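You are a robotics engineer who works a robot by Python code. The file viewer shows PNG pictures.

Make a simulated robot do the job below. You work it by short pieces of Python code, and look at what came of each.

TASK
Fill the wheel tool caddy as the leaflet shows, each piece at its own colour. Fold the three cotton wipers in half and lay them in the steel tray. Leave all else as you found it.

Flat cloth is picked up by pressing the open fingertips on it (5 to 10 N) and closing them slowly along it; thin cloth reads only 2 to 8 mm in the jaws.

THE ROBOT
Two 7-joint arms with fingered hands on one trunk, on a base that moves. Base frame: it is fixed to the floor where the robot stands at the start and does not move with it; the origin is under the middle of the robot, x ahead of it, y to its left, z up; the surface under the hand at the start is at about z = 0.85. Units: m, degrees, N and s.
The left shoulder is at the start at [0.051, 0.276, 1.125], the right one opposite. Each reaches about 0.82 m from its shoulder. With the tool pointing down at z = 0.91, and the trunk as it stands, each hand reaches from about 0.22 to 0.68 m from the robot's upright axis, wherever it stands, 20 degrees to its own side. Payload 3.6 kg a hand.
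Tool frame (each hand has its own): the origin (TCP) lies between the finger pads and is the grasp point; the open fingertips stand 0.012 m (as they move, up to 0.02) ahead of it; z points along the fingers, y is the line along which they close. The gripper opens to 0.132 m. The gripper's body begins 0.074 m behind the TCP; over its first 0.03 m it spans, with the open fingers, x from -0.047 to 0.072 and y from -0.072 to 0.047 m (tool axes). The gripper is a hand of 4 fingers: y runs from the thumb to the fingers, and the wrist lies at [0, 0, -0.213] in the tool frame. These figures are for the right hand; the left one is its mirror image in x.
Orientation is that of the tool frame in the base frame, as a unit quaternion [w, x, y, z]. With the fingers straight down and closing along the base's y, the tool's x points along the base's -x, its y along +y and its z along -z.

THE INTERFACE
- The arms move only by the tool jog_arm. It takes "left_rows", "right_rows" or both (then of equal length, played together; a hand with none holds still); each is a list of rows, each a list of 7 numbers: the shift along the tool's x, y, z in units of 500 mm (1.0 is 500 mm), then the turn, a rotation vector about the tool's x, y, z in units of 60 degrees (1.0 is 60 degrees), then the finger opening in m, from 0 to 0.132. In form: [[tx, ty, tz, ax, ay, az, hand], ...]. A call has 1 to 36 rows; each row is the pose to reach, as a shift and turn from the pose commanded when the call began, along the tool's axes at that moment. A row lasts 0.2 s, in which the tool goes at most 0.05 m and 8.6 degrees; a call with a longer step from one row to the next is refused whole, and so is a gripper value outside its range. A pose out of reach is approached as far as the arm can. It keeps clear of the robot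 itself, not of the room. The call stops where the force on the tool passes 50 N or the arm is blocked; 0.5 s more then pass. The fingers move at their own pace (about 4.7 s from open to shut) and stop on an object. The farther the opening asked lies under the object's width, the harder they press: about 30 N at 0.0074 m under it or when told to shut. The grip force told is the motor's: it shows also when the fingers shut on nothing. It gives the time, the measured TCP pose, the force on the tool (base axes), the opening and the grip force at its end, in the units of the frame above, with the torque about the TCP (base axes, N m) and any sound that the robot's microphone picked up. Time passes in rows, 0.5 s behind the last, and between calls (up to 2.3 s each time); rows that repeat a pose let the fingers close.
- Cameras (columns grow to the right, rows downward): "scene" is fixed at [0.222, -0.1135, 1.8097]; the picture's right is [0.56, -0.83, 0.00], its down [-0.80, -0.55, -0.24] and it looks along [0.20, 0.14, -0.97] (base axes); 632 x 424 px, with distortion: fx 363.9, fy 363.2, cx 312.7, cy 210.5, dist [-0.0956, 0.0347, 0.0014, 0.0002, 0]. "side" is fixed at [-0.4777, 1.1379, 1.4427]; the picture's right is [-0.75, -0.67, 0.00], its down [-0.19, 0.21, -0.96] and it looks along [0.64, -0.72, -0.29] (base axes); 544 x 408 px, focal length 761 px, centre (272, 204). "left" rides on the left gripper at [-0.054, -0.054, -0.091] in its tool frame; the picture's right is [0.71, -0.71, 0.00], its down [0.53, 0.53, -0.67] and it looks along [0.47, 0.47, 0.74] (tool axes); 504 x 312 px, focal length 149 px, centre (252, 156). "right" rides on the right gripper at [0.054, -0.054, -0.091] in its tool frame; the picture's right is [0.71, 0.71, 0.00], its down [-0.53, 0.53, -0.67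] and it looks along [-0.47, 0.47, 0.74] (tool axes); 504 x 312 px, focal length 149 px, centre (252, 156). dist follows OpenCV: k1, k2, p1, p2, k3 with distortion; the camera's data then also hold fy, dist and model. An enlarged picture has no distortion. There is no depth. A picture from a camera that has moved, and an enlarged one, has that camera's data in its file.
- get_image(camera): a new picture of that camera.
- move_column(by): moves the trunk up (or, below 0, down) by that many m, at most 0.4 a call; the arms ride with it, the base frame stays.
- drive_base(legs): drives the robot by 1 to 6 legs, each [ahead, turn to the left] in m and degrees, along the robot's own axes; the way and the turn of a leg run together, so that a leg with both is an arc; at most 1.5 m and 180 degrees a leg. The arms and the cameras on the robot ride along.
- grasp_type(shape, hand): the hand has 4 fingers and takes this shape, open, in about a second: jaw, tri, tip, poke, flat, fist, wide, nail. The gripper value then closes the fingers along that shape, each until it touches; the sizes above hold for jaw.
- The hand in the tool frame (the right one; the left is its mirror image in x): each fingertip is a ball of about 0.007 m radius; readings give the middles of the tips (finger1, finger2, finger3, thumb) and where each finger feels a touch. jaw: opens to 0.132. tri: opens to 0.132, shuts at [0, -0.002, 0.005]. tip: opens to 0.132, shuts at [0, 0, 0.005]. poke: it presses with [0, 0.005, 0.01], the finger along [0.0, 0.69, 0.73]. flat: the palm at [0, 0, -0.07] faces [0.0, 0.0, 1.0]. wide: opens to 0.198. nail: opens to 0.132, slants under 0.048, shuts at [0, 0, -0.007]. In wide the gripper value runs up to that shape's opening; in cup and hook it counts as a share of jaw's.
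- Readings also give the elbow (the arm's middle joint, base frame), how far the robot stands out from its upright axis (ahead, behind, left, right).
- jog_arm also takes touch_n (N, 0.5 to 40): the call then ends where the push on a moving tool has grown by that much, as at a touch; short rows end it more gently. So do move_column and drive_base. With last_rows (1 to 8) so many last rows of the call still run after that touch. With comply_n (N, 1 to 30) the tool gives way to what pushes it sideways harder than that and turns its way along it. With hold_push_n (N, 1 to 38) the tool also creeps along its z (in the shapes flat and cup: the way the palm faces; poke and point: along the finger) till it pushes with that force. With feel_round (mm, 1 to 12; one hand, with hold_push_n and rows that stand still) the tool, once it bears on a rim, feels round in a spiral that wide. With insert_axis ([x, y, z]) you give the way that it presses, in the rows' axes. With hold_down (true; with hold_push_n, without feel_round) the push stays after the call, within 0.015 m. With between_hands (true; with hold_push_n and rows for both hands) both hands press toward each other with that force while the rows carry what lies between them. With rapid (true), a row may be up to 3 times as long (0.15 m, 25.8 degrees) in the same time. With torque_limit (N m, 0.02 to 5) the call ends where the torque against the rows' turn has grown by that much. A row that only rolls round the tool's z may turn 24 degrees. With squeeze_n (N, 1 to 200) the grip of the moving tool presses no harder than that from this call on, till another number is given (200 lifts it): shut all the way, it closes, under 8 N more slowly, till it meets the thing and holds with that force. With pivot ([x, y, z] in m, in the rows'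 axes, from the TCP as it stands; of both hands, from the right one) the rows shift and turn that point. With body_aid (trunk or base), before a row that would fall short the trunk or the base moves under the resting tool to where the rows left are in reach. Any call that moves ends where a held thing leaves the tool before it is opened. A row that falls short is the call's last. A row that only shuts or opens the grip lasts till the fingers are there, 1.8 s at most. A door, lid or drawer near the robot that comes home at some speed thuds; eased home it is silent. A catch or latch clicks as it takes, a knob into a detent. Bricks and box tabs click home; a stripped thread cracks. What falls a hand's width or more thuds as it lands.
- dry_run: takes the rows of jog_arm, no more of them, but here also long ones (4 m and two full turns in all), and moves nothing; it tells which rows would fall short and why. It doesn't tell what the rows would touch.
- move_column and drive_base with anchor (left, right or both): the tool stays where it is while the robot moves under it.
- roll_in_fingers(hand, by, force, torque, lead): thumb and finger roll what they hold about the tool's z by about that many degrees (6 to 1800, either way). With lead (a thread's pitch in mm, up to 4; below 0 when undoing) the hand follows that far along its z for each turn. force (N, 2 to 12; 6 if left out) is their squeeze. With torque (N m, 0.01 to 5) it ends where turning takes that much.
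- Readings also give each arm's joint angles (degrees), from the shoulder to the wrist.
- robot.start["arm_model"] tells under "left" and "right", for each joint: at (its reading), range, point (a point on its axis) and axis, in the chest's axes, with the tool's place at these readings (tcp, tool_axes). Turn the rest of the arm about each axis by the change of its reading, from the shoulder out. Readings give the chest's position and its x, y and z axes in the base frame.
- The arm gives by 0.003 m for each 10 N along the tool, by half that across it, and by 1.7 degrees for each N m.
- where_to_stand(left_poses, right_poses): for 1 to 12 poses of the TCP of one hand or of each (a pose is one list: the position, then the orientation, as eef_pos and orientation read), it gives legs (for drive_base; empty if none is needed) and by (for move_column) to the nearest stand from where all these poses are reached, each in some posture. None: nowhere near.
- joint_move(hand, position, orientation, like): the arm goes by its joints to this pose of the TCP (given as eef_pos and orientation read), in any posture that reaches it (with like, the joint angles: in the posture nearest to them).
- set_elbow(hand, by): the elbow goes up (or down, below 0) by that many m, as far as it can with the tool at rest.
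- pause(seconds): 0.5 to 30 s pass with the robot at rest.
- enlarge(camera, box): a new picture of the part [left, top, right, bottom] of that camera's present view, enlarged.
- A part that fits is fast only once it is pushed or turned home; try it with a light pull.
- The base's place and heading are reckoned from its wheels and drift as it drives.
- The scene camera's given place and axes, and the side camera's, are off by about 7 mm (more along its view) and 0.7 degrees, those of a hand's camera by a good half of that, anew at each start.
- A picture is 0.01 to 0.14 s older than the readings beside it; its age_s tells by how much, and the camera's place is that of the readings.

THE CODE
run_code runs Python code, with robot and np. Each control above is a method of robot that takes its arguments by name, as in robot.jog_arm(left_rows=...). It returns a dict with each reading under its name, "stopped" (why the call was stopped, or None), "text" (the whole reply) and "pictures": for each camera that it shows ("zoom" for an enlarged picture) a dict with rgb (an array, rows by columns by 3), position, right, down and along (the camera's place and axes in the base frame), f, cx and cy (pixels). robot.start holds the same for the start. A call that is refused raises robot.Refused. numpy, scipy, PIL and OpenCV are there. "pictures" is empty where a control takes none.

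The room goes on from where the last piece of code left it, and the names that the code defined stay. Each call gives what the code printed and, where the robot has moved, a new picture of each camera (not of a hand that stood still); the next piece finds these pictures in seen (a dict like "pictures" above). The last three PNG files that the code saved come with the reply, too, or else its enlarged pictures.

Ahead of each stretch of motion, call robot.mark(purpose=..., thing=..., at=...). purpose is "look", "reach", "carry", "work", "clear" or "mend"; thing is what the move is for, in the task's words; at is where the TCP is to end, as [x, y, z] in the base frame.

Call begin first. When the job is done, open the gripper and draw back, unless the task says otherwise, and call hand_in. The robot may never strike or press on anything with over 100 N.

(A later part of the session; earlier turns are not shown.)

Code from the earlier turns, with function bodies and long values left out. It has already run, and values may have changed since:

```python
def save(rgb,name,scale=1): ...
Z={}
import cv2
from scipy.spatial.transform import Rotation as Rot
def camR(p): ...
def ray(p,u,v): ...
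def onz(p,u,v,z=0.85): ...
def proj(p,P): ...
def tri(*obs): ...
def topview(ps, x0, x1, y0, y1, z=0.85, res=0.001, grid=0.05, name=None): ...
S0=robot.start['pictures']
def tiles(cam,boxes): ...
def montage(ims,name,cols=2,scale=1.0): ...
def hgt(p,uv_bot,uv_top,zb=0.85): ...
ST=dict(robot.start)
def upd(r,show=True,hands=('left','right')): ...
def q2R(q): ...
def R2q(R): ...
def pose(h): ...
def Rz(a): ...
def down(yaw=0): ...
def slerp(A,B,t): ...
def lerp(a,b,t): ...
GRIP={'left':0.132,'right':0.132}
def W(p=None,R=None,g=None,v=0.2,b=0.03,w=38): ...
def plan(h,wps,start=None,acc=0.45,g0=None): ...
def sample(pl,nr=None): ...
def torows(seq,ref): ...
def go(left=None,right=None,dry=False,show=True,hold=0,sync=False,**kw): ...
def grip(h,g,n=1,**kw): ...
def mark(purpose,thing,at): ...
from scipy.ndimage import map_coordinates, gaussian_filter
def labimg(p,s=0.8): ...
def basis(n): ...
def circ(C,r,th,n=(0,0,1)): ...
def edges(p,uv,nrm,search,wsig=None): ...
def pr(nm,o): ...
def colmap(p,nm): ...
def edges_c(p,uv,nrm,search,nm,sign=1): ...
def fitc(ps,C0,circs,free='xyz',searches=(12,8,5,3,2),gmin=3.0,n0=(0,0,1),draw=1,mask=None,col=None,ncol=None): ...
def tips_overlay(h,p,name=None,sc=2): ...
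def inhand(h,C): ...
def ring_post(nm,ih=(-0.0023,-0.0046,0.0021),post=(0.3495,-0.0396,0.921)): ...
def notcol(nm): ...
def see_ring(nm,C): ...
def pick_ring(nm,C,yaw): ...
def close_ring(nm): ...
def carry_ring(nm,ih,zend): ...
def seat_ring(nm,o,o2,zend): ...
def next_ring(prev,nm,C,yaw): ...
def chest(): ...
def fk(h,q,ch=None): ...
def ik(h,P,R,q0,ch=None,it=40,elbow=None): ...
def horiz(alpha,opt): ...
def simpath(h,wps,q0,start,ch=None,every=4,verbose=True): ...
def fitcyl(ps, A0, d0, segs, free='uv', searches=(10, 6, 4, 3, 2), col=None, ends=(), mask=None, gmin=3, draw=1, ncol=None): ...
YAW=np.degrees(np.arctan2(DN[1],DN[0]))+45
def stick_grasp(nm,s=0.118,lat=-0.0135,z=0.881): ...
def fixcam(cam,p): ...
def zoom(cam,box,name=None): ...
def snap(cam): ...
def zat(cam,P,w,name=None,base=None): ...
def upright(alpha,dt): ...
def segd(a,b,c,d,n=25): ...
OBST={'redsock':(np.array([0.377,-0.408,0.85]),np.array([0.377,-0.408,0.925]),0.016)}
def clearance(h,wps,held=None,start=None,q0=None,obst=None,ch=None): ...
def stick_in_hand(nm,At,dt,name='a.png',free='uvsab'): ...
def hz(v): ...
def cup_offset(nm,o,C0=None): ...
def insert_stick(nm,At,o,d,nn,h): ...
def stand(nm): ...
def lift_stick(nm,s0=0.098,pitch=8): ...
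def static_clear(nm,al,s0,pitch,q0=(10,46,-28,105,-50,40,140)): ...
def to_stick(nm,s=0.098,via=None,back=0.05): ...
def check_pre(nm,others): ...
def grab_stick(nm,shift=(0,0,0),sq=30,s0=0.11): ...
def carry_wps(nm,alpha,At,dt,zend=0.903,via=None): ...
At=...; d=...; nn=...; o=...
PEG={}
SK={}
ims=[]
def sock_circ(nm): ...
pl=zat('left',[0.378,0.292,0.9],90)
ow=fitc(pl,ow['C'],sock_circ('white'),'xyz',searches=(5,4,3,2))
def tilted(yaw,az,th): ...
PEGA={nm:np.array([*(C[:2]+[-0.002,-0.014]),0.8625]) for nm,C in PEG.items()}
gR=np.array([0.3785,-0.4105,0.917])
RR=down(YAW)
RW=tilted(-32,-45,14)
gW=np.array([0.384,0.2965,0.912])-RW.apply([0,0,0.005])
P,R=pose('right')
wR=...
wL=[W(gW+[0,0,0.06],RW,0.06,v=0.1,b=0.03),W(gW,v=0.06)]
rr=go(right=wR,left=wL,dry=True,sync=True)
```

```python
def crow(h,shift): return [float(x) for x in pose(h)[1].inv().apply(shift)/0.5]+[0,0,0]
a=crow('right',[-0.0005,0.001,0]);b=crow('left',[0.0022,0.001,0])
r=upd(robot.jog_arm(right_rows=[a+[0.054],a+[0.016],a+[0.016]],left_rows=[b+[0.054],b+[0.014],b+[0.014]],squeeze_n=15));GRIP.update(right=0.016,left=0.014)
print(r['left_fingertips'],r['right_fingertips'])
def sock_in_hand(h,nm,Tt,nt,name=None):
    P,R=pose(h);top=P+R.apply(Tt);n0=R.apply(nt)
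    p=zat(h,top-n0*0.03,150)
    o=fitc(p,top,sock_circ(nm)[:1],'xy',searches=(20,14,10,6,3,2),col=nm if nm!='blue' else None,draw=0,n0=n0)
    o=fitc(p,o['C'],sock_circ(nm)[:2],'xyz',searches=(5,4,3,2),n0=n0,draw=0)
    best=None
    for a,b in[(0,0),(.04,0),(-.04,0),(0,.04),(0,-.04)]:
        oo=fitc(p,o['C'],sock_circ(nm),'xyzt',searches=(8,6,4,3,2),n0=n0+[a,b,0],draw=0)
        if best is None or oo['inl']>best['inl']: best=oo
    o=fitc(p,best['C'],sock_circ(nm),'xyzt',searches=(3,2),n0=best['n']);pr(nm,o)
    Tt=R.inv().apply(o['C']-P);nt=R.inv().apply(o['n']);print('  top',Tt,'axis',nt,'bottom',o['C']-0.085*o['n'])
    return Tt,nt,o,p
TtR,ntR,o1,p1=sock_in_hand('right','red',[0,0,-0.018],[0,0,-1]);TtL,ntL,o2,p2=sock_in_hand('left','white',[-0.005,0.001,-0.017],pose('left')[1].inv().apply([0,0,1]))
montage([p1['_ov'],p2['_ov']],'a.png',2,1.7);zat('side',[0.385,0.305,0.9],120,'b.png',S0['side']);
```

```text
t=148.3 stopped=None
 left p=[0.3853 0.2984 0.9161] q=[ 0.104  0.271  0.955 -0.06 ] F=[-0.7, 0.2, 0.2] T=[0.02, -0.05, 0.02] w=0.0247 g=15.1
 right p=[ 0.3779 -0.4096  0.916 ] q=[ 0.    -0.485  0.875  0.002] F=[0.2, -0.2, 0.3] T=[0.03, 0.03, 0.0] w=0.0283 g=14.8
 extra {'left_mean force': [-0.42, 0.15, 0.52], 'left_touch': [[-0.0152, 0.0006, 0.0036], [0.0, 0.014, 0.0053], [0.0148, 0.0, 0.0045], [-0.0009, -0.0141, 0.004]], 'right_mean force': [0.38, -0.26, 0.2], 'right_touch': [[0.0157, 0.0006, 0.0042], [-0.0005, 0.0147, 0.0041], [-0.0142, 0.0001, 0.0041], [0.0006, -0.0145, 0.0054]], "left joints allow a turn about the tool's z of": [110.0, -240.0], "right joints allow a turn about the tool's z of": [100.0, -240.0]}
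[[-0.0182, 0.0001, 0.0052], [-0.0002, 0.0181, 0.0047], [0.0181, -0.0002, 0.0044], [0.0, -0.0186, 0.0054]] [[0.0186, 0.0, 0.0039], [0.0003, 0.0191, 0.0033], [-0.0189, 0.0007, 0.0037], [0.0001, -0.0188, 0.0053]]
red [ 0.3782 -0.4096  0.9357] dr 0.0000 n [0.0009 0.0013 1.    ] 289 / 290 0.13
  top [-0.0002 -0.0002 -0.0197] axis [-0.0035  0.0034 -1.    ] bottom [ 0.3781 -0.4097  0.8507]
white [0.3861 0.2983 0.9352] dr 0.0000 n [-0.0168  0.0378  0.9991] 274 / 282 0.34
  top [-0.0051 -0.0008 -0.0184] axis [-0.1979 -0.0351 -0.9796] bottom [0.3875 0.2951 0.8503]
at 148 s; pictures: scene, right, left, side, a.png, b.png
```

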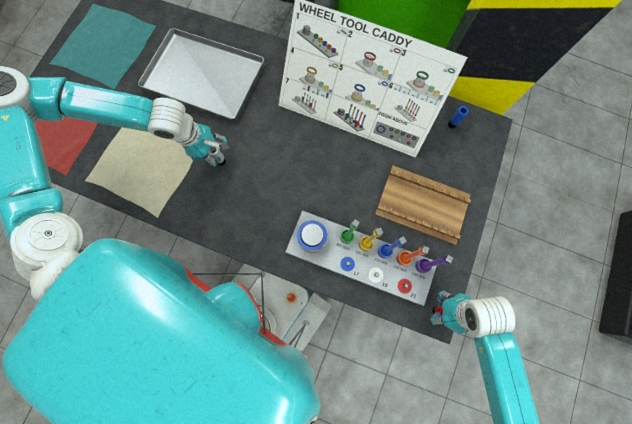

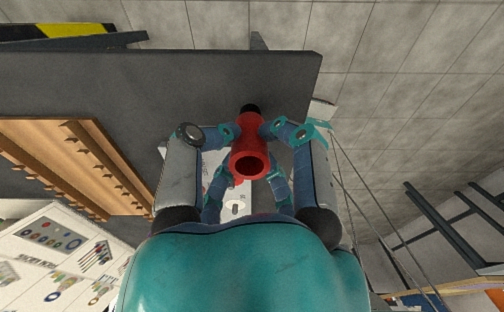

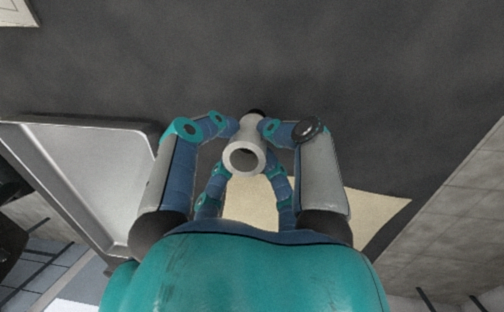

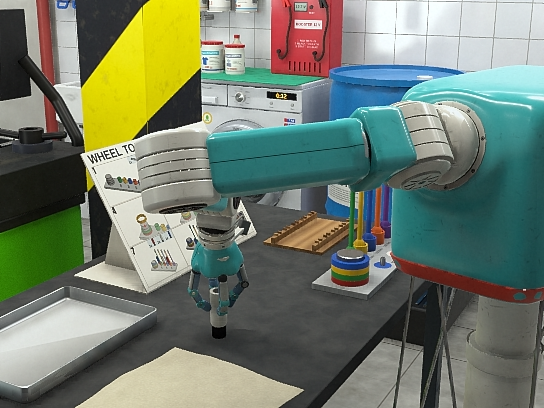

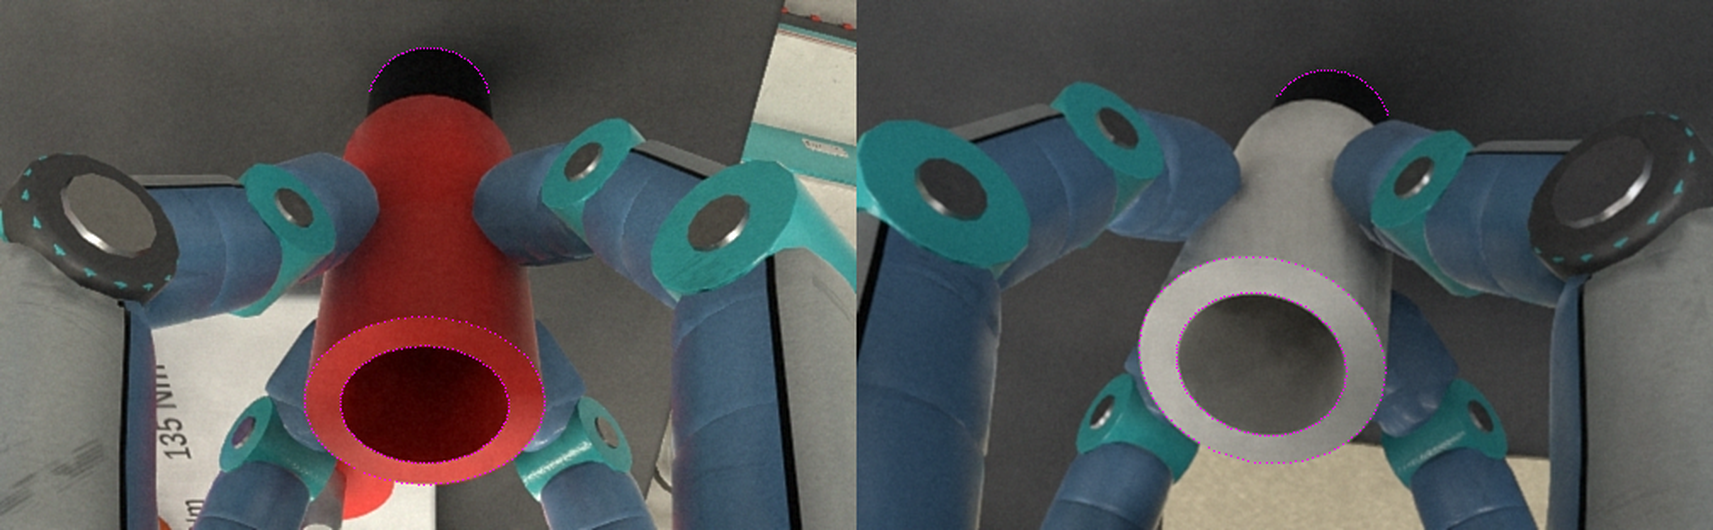

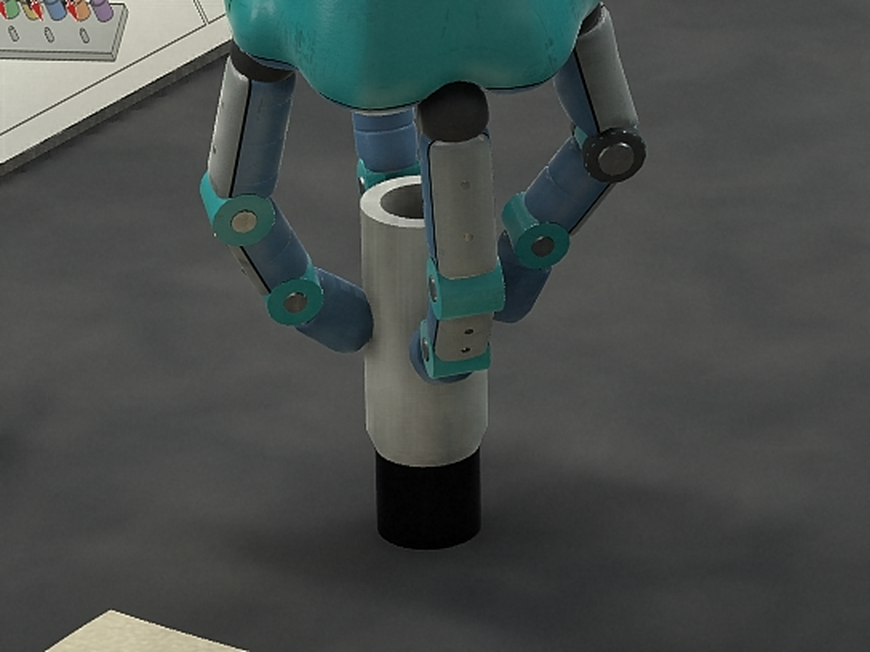

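```python
OBST.pop('redsock')
def level(R,nt):
    a=R.apply(nt);ax=np.cross(a,[0,0,1]);s=np.linalg.norm(ax);return Rot.from_rotvec(ax/max(s,1e-9)*np.arctan2(s,a[2]))*R
def sock_goal(nm,R,Tt,nt,zb):
    Rg=level(R,nt);B=np.array(Tt)-0.085*np.array(nt);return np.array([*PEGA[nm][:2],zb])-Rg.apply(B),Rg
T,Rg=sock_goal('red',RR,TtR,ntR,0.89)
P,R=pose('right');PL,RL=pose('left')
wR=[W(P+[-0.005,0,0.055],Rg,v=0.1,b=0.03),W(T+[-0.014,-0.025,0.014],v=0.12,b=0.02),W(T,v=0.07)]
wL=[W(PL+[0,0,0.08],v=0.12,b=0.05),W([0.33,0.12,1.02],level(RL,ntL))]
clearance('right',wR+[W(T-[0,0,0.028])])
mark('carry','red socket',T-[0,0,0.028])
r=go(right=wR,left=wL,sync=True)
TtR,ntR,o1,p1=sock_in_hand('right','red',TtR,ntR)
def disc_offset(h,nm,o):
    p=zat(h,PEGA[nm],100)
    def msk(p,e):
        L=cv2.erode(labimg(p)[...,0],np.ones((7,7)));return map_coordinates(L,[e[:,1],e[:,0]],order=0,mode='nearest')>18
    best=None
    for dd in([0,0],[.003,0],[-.003,0],[0,.003],[0,-.003]):
        oo=fitc(p,PEGA[nm]+[*dd,0],[(0,0.0191,'near')],'xy',searches=(10,6,4,3,2),draw=0,mask=msk,gmin=2)
        if best is None or oo['inl']>best['inl']: best=oo
    od=fitc(p,best['C'],[(0,0.0191,'near')],'xy',searches=(3,2),mask=msk,gmin=2);pr('disc',od)
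    B=o['C']-0.085*o['n'];ob=fitc(p,B,[(0,0.0124,'near')],'xy',searches=(4,3,2));pr('bottom',ob)
    print('offset',od['C']-ob['C']);return od['C']-ob['C'],p
dd,p=disc_offset('right','red',o1)
montage([p1['_ov'],p['_ov']],'a.png',2,1.7)
```

```text
10 rows; held zmin 9.000 {'green': (0.134, 'body', 8), 'yellow': (0.086, 'p2', 9), 'blue': (0.039, 'p2', 9), 'orange': (0.01, 'body', 9), 'purple': (0.01, 'body', 9)} q end [  42.   64.  -48.  118. -107.   91.   89.] elbow [ 0.2024 -0.5309  1.1425]
t=150.8 stopped=None
 left p=[0.3284 0.1204 1.0201] q=[ 0.092  0.276  0.956 -0.046] F=[-0.7, 0.1, -1.3] T=[-0.01, -0.09, 0.02] w=0.0247 g=15.2
 right p=[ 0.382  -0.3032  0.9561] q=[ 0.    -0.484  0.875  0.002] F=[0.1, -0.5, -1.5] T=[0.06, 0.02, 0.01] w=0.0283 g=14.7
 extra {'left_touch': [[-0.0149, -0.0005, 0.004], [0.0001, 0.014, 0.0046], [0.0136, 0.0001, 0.005], [-0.0004, -0.0131, 0.0051]], 'right_touch': [[0.0164, -0.0003, 0.0042], [0.0004, 0.0151, 0.0046], [-0.0141, -0.0002, 0.0037], [-0.0004, -0.015, 0.0054]], "left joints allow a turn about the tool's z of": [150.0, -200.0], "right joints allow a turn about the tool's z of": [90.0, -260.0]}
red [ 0.3821 -0.303   0.9759] dr 0.0000 n [-0.0004  0.0006  1.    ] 285 / 286 0.08
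  top [-0.0002  0.0001 -0.0198] axis [-0.0023  0.0042 -1.    ] bottom [ 0.3821 -0.3031  0.8909]
disc [ 0.3837 -0.3022  0.8625] dr 0.0000 n [0. 0. 1.] 48 / 48 0.09
bottom [ 0.382  -0.3031  0.8909] dr 0.0000 n [0. 0. 1.] 51 / 51 0.04
offset [ 0.0016  0.0008 -0.0284]
at 151 s; pictures: scene, right, left, side, a.png
```

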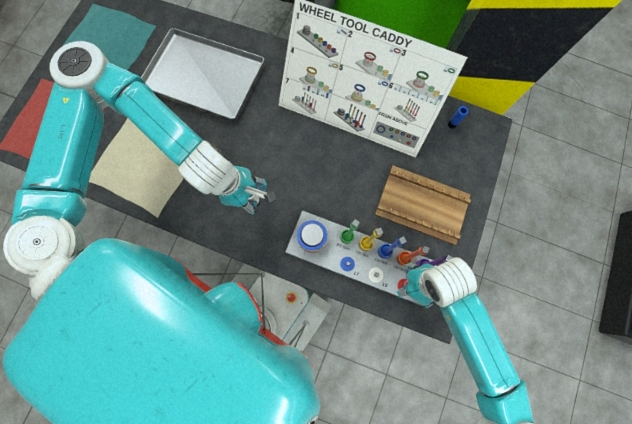

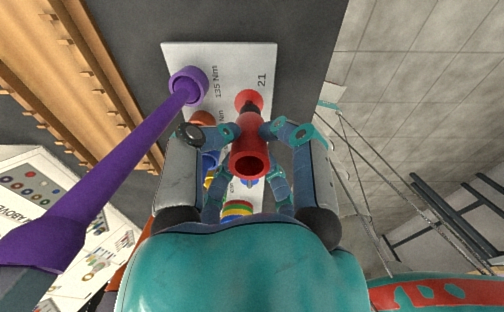

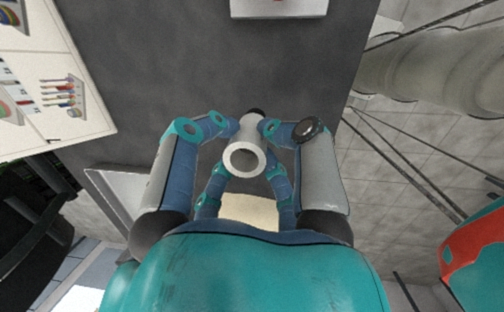

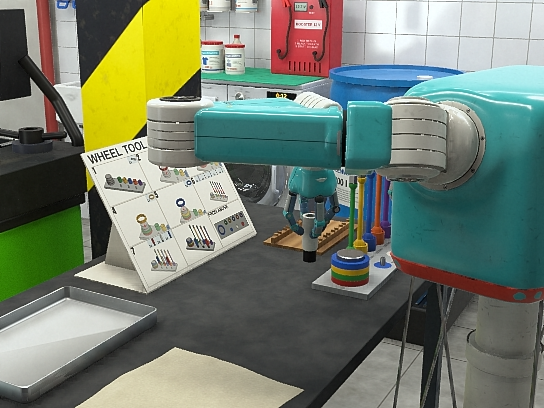

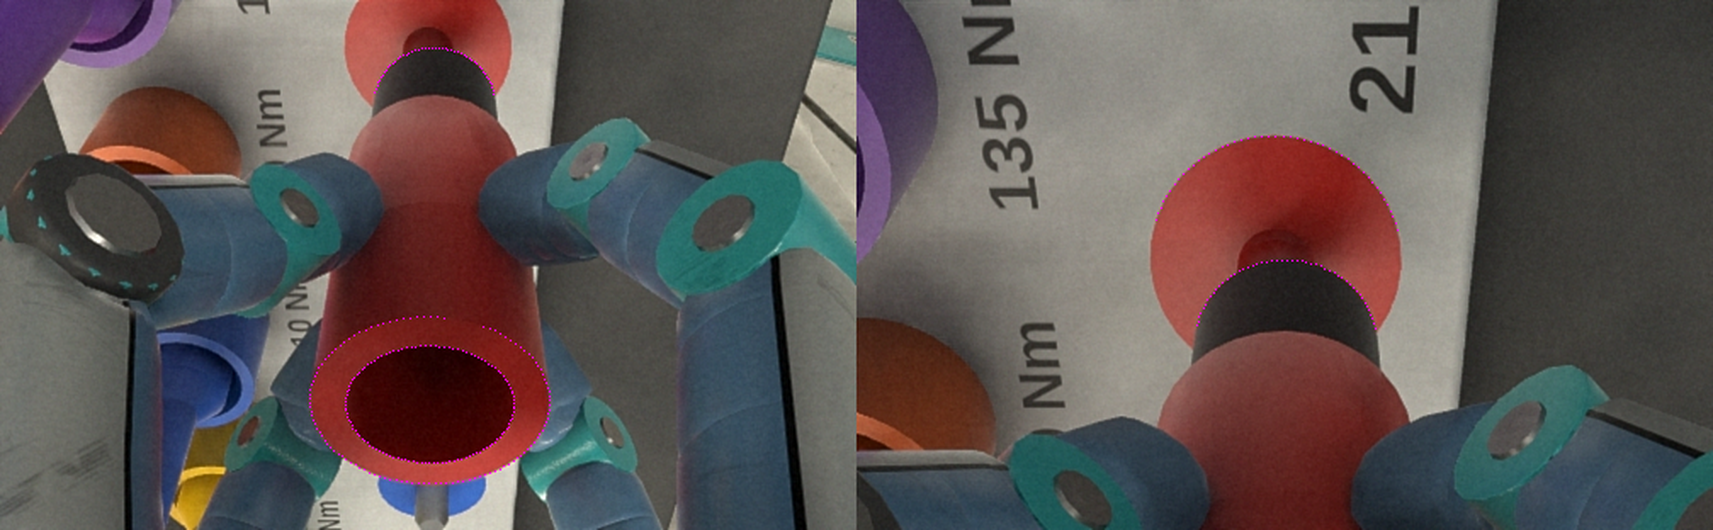

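```python
def seat_sock(h,nm,Tt,nt,dd,touch=5):
    P,R=pose(h);Rg=level(R,nt);B=np.array(Tt)-0.085*np.array(nt);B0=P+R.apply(B);T=B0+[dd[0],dd[1],0]-Rg.apply(B)
    r=go(**{h:[W(T-[0,0,0.004],Rg,v=0.02,b=0.002),W(T+[0,0,dd[2]-0.004],v=0.025)]},touch_n=touch,comply_n=2.5)
    P,R=pose(h);print('bottom z',(P+R.apply(B))[2]);zat(h,PEGA[nm]+[0,0,0.02],130,'a.png');return r
r=seat_sock('right','red',TtR,ntR,dd)
```

```text
t=152.7 stopped=stopped in row 7 (right hand): the force on the tool changed by as much as was asked; the commanded pose now lies on the row's line, as far along as the tool got
 right p=[ 0.3832 -0.3019  0.9288] q=[ 0.    -0.485  0.875  0.001] F=[1.2, -1.5, -0.5] T=[0.03, 0.08, 0.01] w=0.0284 g=15.1
 extra {'left_touch': [[-0.0155, 0.0004, 0.0041], [0.0006, 0.0142, 0.0049], [0.014, 0.0004, 0.0046], [-0.0002, -0.0141, 0.0056]], 'right_touch': [[0.016, 0.0005, 0.0033], [0.0004, 0.0148, 0.0036], [-0.0147, -0.0004, 0.0042], [-0.0007, -0.0147, 0.0039]], "right joints allow a turn about the tool's z of": [90.0, -260.0], 'stopped in row 7 (right hand)': "the force on the tool changed by as much as was asked; the commanded pose now lies on the row's line, as far along as the tool got"}
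bottom z 0.8636461505864711
at 153 s; pictures: scene, right, side, a.png
```

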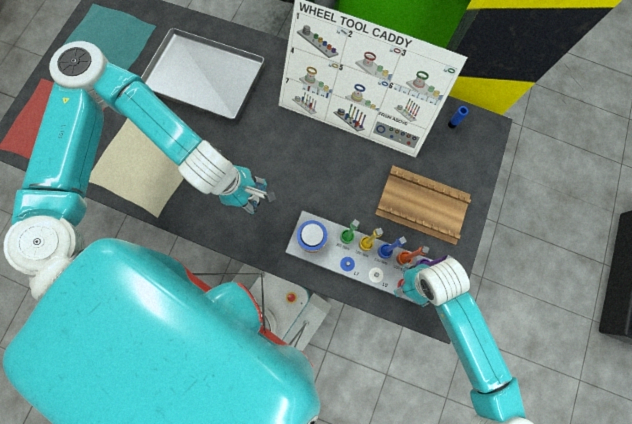

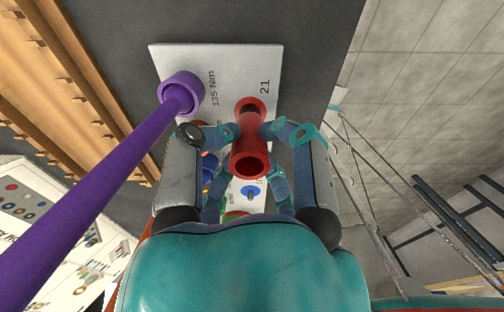

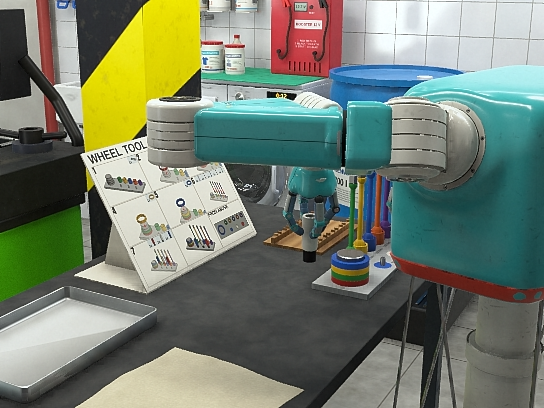

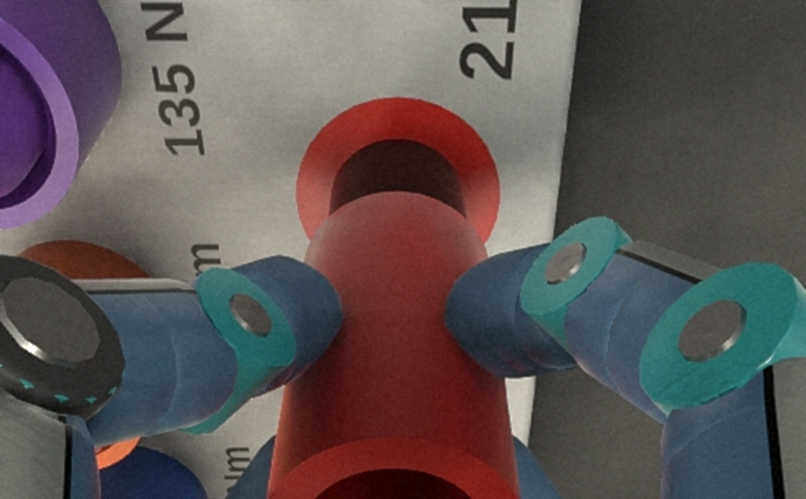

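```python
pa=zoom('scene',[400,40,500,165],'a.png')
pb=zoom('side',[190,110,290,260],'b.png')
pc_=zoom('side',[370,240,544,408],'c.png')
print(pa['rgb'].shape,pb['rgb'].shape)
```

```text
(421, 632, 3) (408, 544, 3)
at 153 s; pictures: a.png, b.png, c.png
```

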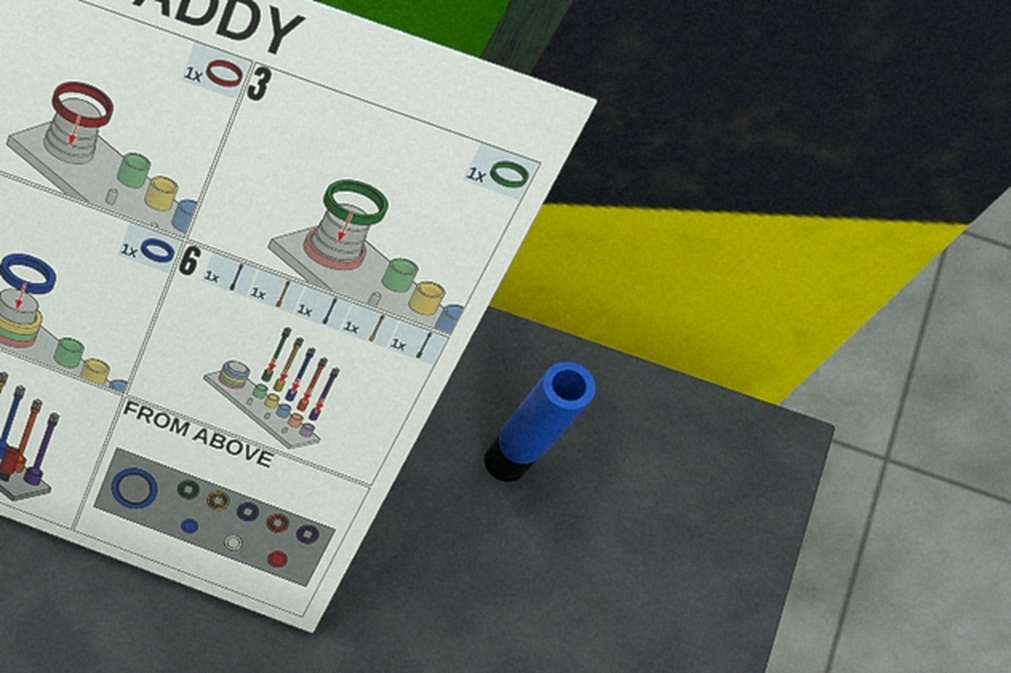

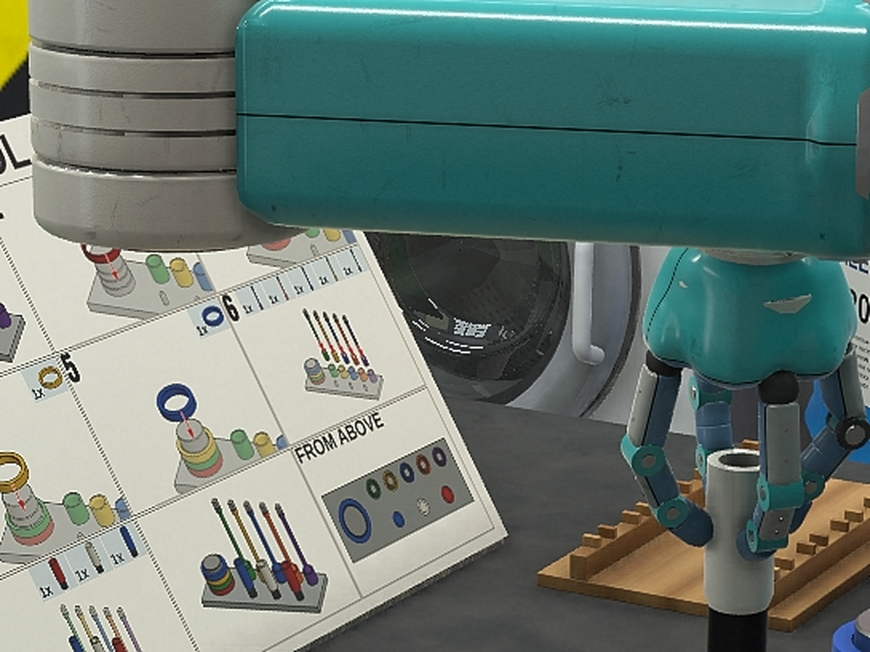

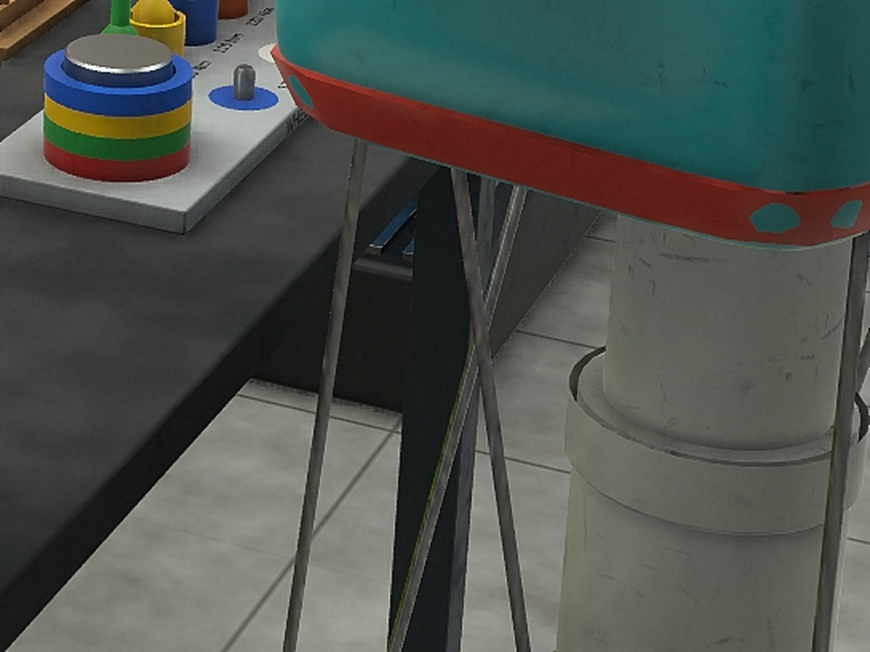

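```python
k=1/1.6
B=onz(pa,313*k,632*k,0.85);o_,d_=ray(pa,597*k,100*k)
BL=onz(S0['scene'],279,104);print('bottom R',B,'bottom L',BL);e=hz(BL-B);t=((B-o_)@e)/(d_@e);print('top R',o_+t*d_)
print('far table edge',onz(pa,490*k,306*k),onz(pa,834*k,426*k))
pr_=zoom('right',[300,80,504,312],'a.png');pl_=zoom('left',[320,0,504,312],'b.png');ps_=zoom('scene',[170,250,345,370],'c.png')
```

```text
bottom R [ 0.7141 -0.132   0.85  ] bottom L [0.6311 0.2872 0.85  ]
top R [ 0.8594 -0.1033  1.1171]
far table edge [ 0.9475 -0.114   0.85  ] [ 0.9911 -0.314   0.85  ]
at 153 s; pictures: a.png, b.png, c.png
```

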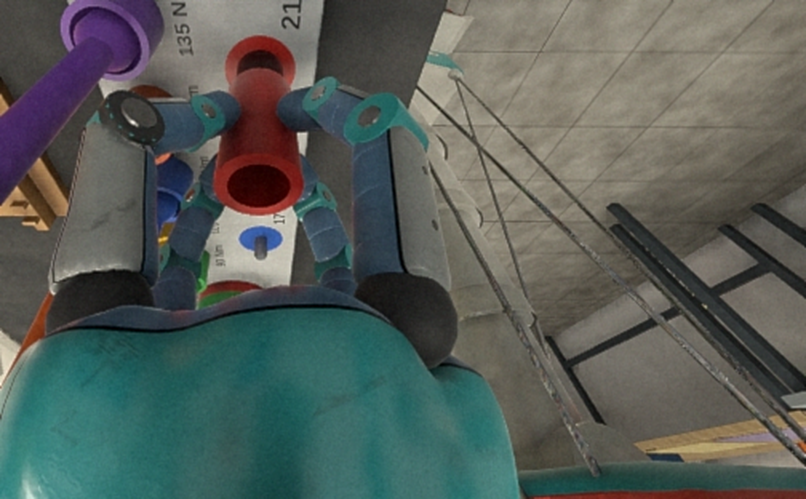

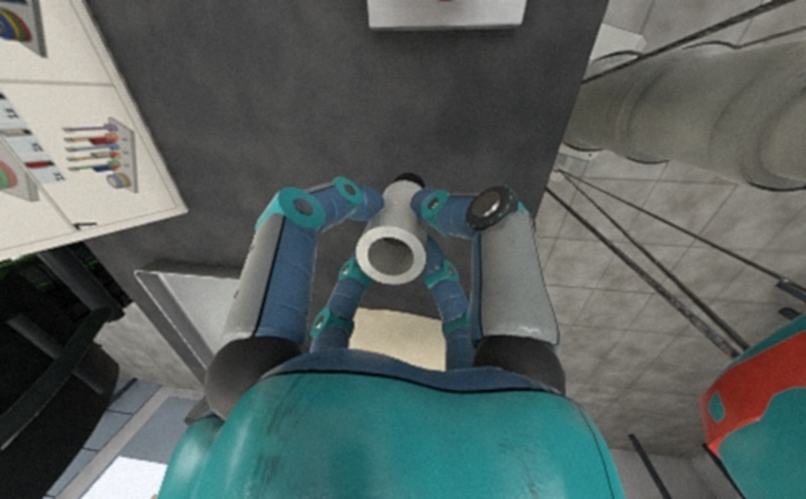

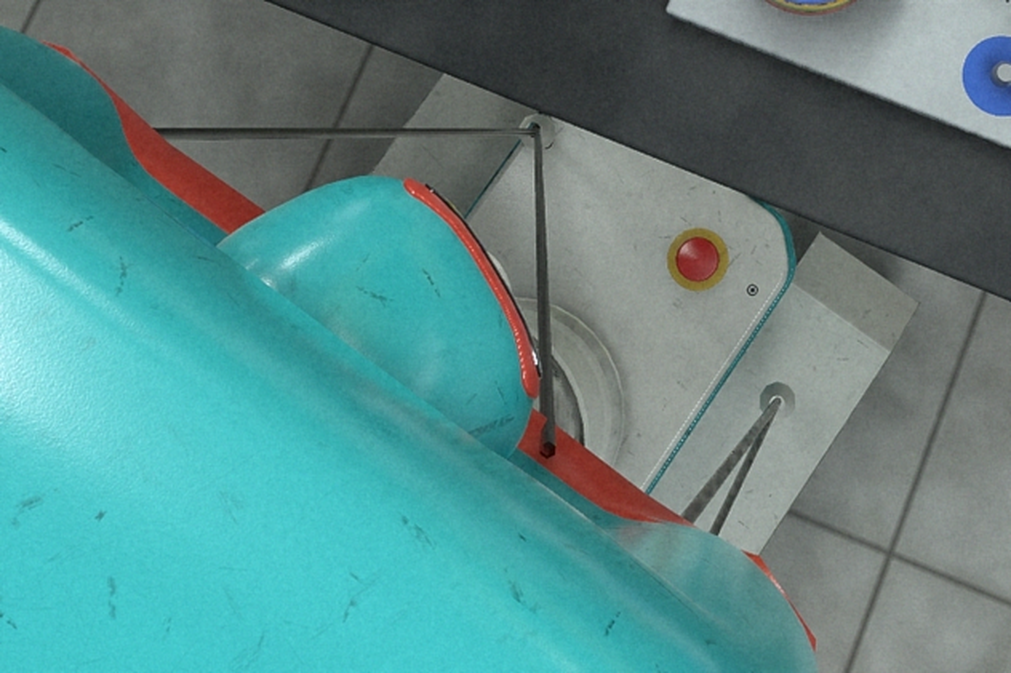

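```python
def line3(o1,o2):
    ns=[];bs=[]
    for p,a,b in(o1,o2):
        o,d1=ray(p,a[0]*k,a[1]*k);_,d2=ray(p,b[0]*k,b[1]*k);n=np.cross(d1,d2);n/=np.linalg.norm(n);ns.append(n);bs.append(n@o)
    return [np.linalg.solve(np.array(ns+[[0,0,1]]),bs+[z]) for z in(0.25,0.8,0.85,0.97)]
print('front rod',line3((ps_,(536,135),(547,440)),(pr_,(420,93),(800,440))))
print('front rod b',line3((ps_,(536,135),(547,440)),(pl_,(585,82),(790,0))))
print('front-left rod',line3((ps_,(530,131),(160,133)),(pl_,(548,190),(735,355))))
print('right rod',line3((ps_,(775,400),(688,515)),(pr_,(458,75),(800,437))))
for z in (0.97,1.0): print(z,onz(ps_,548*k,452*k,z),onz(ps_,160*k,133*k,z))
print('bulge',onz(ps_,470*k,230*k,1.1),onz(ps_,470*k,230*k,1.15))
print('chest bottom',tri((pc_,273*k,46*k),(ps_,815*k,642*k)))
o_,d_=ray(pc_,360*k,140*k);print([o_+d_*t for t in(1.2,1.25,1.3,1.35)])
```

```text
front rod [array([-0.0599, -0.0696,  0.25  ]), array([-0.041 , -0.1489,  0.8   ]), array([-0.0393, -0.1561,  0.85  ]), array([-0.0351, -0.1734,  0.97  ])]
front rod b [array([-0.0742, -0.0809,  0.25  ]), array([ 0.0052, -0.1122,  0.8   ]), array([ 0.0125, -0.1151,  0.85  ]), array([ 0.0298, -0.1219,  0.97  ])]
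front-left rod [array([0.2162, 0.0874, 0.25  ]), array([0.1393, 0.1307, 0.8   ]), array([0.1324, 0.1346, 0.85  ]), array([0.1156, 0.144 , 0.97  ])]
right rod [array([-0.1655, -0.1222,  0.25  ]), array([-0.1847, -0.1087,  0.8   ]), array([-0.1864, -0.1075,  0.85  ]), array([-0.1906, -0.1045,  0.97  ])]
0.97 [ 0.103  -0.0641  0.97  ] [0.1139 0.1465 0.97  ]
1.0 [ 0.1073 -0.0659  1.    ] [0.1177 0.1372 1.    ]
bulge [ 0.1659 -0.0052  1.1   ] [ 0.1699 -0.0128  1.15  ]
chest bottom (array([ 0.1939, -0.1298,  0.9439]), [0.1125, 0.1125])
[array([0.0883, 0.1769, 0.9998]), array([0.1119, 0.1369, 0.9814]), array([0.1354, 0.0968, 0.9629]), array([0.159 , 0.0568, 0.9445])]
at 153 s; pictures: none, as the robot has not moved
```

```python
OBST['redS']=(np.array([0.3835,-0.302,0.87]),np.array([0.3835,-0.302,0.935]),0.016)
OBST['leafR']=(np.array([0.712,-0.147,0.85]),np.array([0.856,-0.118,1.117]),0.004)
OBST['rings']=(np.array([0.347,-0.036,0.86]),np.array([0.347,-0.036,0.885]),0.04)
RB=tilted(58,30,14)
wait=np.array([0.34,-0.60,1.02]);Rwait=Rz(-40)*RB
P,R=pose('right');GRIP['right']=0.046
wR=[W(P+[0,0,0.045],g=0.046,v=0.1,b=0.015),W(P+[-0.02,-0.06,0.075],g=0.06,b=0.05),W(wait,Rwait)]
q=clearance('right',wR)
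c,A=chest()
def chest_at(x,y,hd,dz=0): return (np.array([x,y,0])+Rz(hd).apply(c+[0.0032,0.001,dz]),Rz(hd).as_matrix()@A)
ch40=chest_at(0.047,0.017,40);gB=np.array([0.863,-0.186,0.912])-RB.apply([0,0,0.005])
st=(np.array([0.047,0.017,0])+Rz(40).apply(wait),RB);print(st[0])
wB=[W(gB+[-0.02,-0.01,0.075],b=0.04),W(gB)]
q=clearance('right',wB,start=st,q0=q,ch=ch40)
# back 0.15 and place
chb=chest_at(0.047-0.15*0.766,0.017-0.15*0.643,40);st=(gB+[-0.05-0.115,-0.03-0.096,0.1],RB)
q2,e,_=ik('right',st[0],RB,q,chb,it=200)
Tb=PEGA['blue']+[0,0,0.066]
for via in ([[0.5,-0.40,1.03],[0.31,-0.38,1.04],[0.28,-0.2,1.04]],[[0.6,-0.28,1.15],[0.38,-0.17,1.15]]):
    clearance('right',[W(v,b=0.06) for v in via]+[W(Tb+[0,0,0.06]),W(Tb)],start=st,q0=q2,ch=chb,held=(np.array([0,0,0.065]),np.array([0,0,-0.02]),0.014))
TtL,ntL,o2,p2=sock_in_hand('left','white',TtL,ntL)
PEGA['white'][:2]+=[0.001,0.0005]
T,Rg=sock_goal('white',RW,TtL,ntL,0.89)
wL=[W([0.315,-0.10,1.02],Rg,b=0.06),W(T+[-0.012,0.01,0.02],v=0.15,b=0.02),W(T,v=0.07)]
clearance('left',wL+[W(T-[0,0,0.028])],held=(TtL-0.085*ntL,TtL,0.0146))
rr=go(left=wL,right=wR,dry=True)
```

```text
12 rows; held zmin 9.000 {'green': (0.129, 'p2', 1), 'yellow': (0.078, 'f2', 0), 'blue': (0.031, 'p2', 1), 'orange': (0.008, 'body', 0), 'purple': (0.008, 'f3', 0), 'redS': (0.003, 'f3', 0), 'leafR': (0.333, 'p2', 0), 'rings': (0.199, 'f2', 0)} q end [ 12. 120. -40. 107. -68.  44.  73.] elbow [ 0.0392 -0.5613  1.3693]
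[ 0.6931 -0.2241  1.02  ]
8 rows; held zmin 9.000 {'green': (0.123, 'upper', 7), 'yellow': (0.095, 'upper', 7), 'blue': (0.076, 'upper', 7), 'orange': (0.068, 'upper', 7), 'purple': (0.074, 'upper', 7), 'redS': (0.193, 'upper', 7), 'leafR': (0.026, 'body', 6), 'rings': (0.273, 'upper', 7)} q end [ 39.  70. -36.  48. -98.  69.  52.] elbow [ 0.5408 -0.287   1.1651]
row 7 ik err 0.013317131202199625 [ 17. 147. -73. 133. -40.  19.  40.]
row 8 ik err 0.04916754886690367 [ 23. 147. -79. 141. -49.  17.  46.]
row 9 ik err 0.05167581632088085 [ 26. 147. -84. 144. -58.  15.  52.]
row 10 ik err 0.06957065626549361 [ 20. 147. -84. 144. -70.   7.  62.]
row 11 ik err 0.11581194530113821 [  3. 147. -74. 144. -50.  -7.  50.]
row 12 ik err 0.15604771691204156 [  1. 147. -62. 144. -18.  -9.  29.]
row 13 ik err 0.18942801083532335 [  4. 147. -49. 144.  19. -10.   6.]
row 14 ik err 0.23234308220352817 [ 26. 147. -42. 144.  86. -28. -47.]
row 15 ik err 0.21985291006512528 [ 10. 147. -17. 144.  82. -32. -30.]
row 16 ik err 0.11118583544045224 [-28. 140.  13. 144.  68. -41. -15.]
row 17 ik err 0.04378271000300312 [-48. 143.  24. 144.  57. -41.  -7.]
row 18 ik err 0.016188611884980345 [-59. 146.  29. 144.  48. -42.  -1.]
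row 19 ik err 0.00397429733707657 [-64. 147.  30. 144.  44. -43.   2.]
20 rows; held zmin 0.865 {'green': (0.018, 'p2', 19), 'yellow': (0.018, 'f3', 19), 'blue': (0.037, 'p3', 19), 'orange': (0.068, 'cam', 18), 'purple': (0.025, 'f2', 7), 'redS': (0.052, 'held', 11), 'leafR': (0.163, 'held', 0), 'rings': (0.049, 'f2', 19)} q end [-64. 147.  30. 144.  44. -43.   2.] elbow [ 0.399  -0.3132  1.3708]
row 11 ik err 0.015156471086220329 [ 13. 140.  -7. 144. -64.  48. 119.]
row 12 ik err 0.04490672581765279 [  1. 143.  -2. 144. -74.  39. 130.]
row 13 ik err 0.06110801921110961 [-13. 146.   4. 144. -90.  33. 145.]
row 14 ik err 0.060690243983301716 [ -29.  145.   13.  144. -109.   35.  163.]
row 15 ik err 0.03813321488995016 [ -51.  141.   27.  144. -122.   43.  171.]
row 16 ik err 0.014702794919537951 [ -66.  140.   37.  144. -129.   48.  172.]
row 17 ik err 0.034006455648028136 [ -66.  142.   37.  144. -133.   47.  172.]
18 rows; held zmin 0.865 {'green': (0.012, 'f2', 13), 'yellow': (0.0, 'held', 11), 'blue': (0.022, 'held', 9), 'orange': (0.054, 'held', 8), 'purple': (0.09, 'f0', 7), 'redS': (0.074, 'cam', 17), 'leafR': (0.157, 'held', 0), 'rings': (0.049, 'f2', 17)} q end [ -66.  142.   37.  144. -133.   47.  172.] elbow [ 0.3994 -0.3352  1.3635]
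white [0.3293 0.1199 1.0393] dr 0.0000 n [-0.0111  0.0138  0.9998] 282 / 286 0.31
  top [-0.0049 -0.001  -0.0188] axis [-0.1847 -0.0314 -0.9823] bottom [0.3303 0.1187 0.9543]
15 rows; held zmin 0.862 {'green': (0.032, 'p1', 8), 'yellow': (0.021, 'p1', 14), 'blue': (0.019, 'body', 14), 'orange': (0.029, 'p2', 14), 'purple': (0.057, 'cam', 13), 'redS': (0.039, 'f2', 14), 'leafR': (0.335, 'f1', 14), 'rings': (0.02, 'held', 4)} q end [  89.  -18.  -79.   50. -104.   73.  -36.] elbow [0.2803 0.0818 1.1849]
13 rows: left hand would fall short: row 10, 11, 12, 13 (row 10: the arm would meet the robot's body; short by 0.022 m and 0.0 degrees; no clear posture reaches the last pose from here; it does with the tool turned by [-25.0, 16.0, -6.0] degrees about the base axes; with body_aid the robot looks for a place from which the rows are in reach)
left fingertips at the last pose, as now bent (base frame): [[0.38, -0.235, 0.954], [0.374, -0.211, 0.95], [0.35, -0.216, 0.948], [0.355, -0.241, 0.951]]
right fingertips at the last pose, as now bent (base frame): [[0.324, -0.607, 1.012], [0.335, -0.583, 1.014], [0.358, -0.595, 1.02], [0.347, -0.619, 1.018]]
at 153 s; pictures: scene, side, 365_zoom.png
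```

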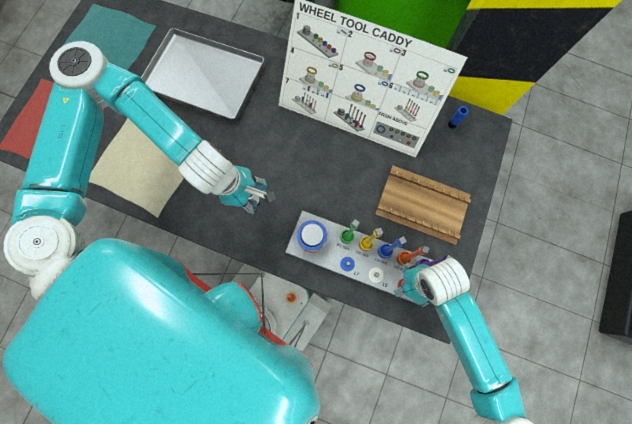

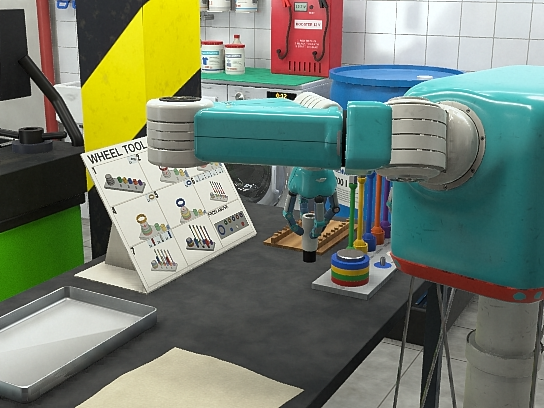

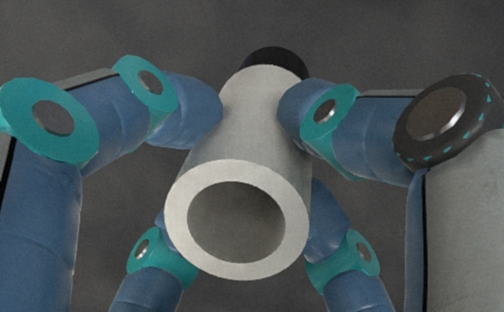

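```python
wait=np.array([0.36,-0.58,1.0])
P,R=pose('right')
wR=[W(P+[0,0,0.045],g=0.046,v=0.1,b=0.015),W(P+[-0.02,-0.06,0.07],g=0.06,b=0.05),W(wait,Rwait)]
mark('clear','red socket',wait)
grip('right',0.046)
r=go(right=wR)
mark('carry','white socket',T-[0,0,0.028])
r=upd(robot.drive_base(legs=[[0,-12]]));print(r['robot x, y, heading'],r['chest position'],r['chest axes'],r['right_joint angles'])
TtL,ntL,o2,p2=sock_in_hand('left','white',TtL,ntL)
T,Rg=sock_goal('white',RW,TtL,ntL,0.89)
wL=[W([0.322,-0.10,1.02],Rg,b=0.06),W(T+[-0.012,0.01,0.02],v=0.15,b=0.02),W(T,v=0.07)]
clearance('left',wL+[W(T-[0,0,0.028])],held=(TtL-0.085*ntL,TtL,0.0146))
rr=go(left=wL+[W(T-[0,0,0.03])],dry=True)
zat('scene',PEG['red']+[0,0,0.05],100,'a.png',S0['scene']);
```

```text
t=153.9 stopped=None
 right p=[ 0.383  -0.3022  0.9286] q=[ 0.    -0.485  0.875  0.002] F=[0.2, -0.4, 0.3] T=[0.06, 0.04, 0.0] w=0.0464 g=0.0
 extra {'left_mean force': [-0.3, 0.05, -1.51], 'left_touch': [[-0.0154, 0.0003, 0.0043], [0.0001, 0.0139, 0.0047], [0.0147, 0.0002, 0.0054], [-0.0001, -0.0139, 0.0053]], 'right_mean force': [0.49, -0.7, 0.39], "right joints allow a turn about the tool's z of": [90.0, -260.0]}
t=156.6 stopped=None
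 right p=[ 0.3602 -0.5795  1.    ] q=[ 0.116 -0.155  0.98  -0.039] F=[0.3, 0.0, 0.0] T=[-0.01, 0.05, 0.0] w=0.0585 g=0.1
 extra {'left_touch': [[-0.0137, -0.0004, 0.0039], [-0.0002, 0.0131, 0.0056], [0.0141, 0.0002, 0.0046], [-0.0001, -0.0146, 0.0049]], "right joints allow a turn about the tool's z of": [90.0, -250.0]}
t=158.3 stopped=None
 left p=[0.3448 0.059  1.0205] q=[ 0.087  0.374  0.921 -0.056] F=[-0.5, 0.4, -1.7] T=[-0.05, -0.05, 0.0] w=0.0247 g=14.5
 right p=[ 0.2297 -0.6331  1.0001] q=[ 0.11  -0.052  0.991 -0.052] F=[0.4, -0.2, 0.0] T=[0.03, 0.06, 0.0] w=0.0585 g=0.0
 extra {'left_touch': [[-0.0146, -0.0007, 0.0034], [0.0001, 0.014, 0.0052], [0.0153, 0.0002, 0.0053], [0.0003, -0.0144, 0.004]]}
[0.0019, 0.0057, -12.0] [0.0014, 0.0083, 1.2254] [[0.9781, -0.208, -0.0103], [0.208, 0.9781, 0.0], [0.0101, -0.0022, 0.9999]] [11.4, 112.6, -34.9, 107.1, -78.6, 48.9, 82.3]
white [0.345  0.0584 1.0399] dr 0.0000 n [-0.0219  0.0288  0.9993] 277 / 280 0.34
  top [-0.0045 -0.0011 -0.0189] axis [-0.1672 -0.0328 -0.9854] bottom [0.3468 0.0559 0.955 ]
13 rows; held zmin 0.862 {'green': (0.026, 'p2', 4), 'yellow': (0.02, 'f1', 12), 'blue': (0.017, 'body', 12), 'orange': (0.028, 'p2', 12), 'purple': (0.055, 'cam', 11), 'redS': (0.039, 'f2', 12), 'leafR': (0.335, 'p1', 12), 'rings': (0.017, 'held', 2)} q end [  86.   -4.  -80.   64. -106.   76.  -24.] elbow [0.3426 0.0856 1.1841]
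13 rows: every row is in reach
left fingertips at the last pose, as now bent (base frame): [[0.38, -0.235, 0.924], [0.375, -0.21, 0.92], [0.35, -0.216, 0.917], [0.356, -0.241, 0.921]]
at 158 s; pictures: scene, right, left, side, a.png
```

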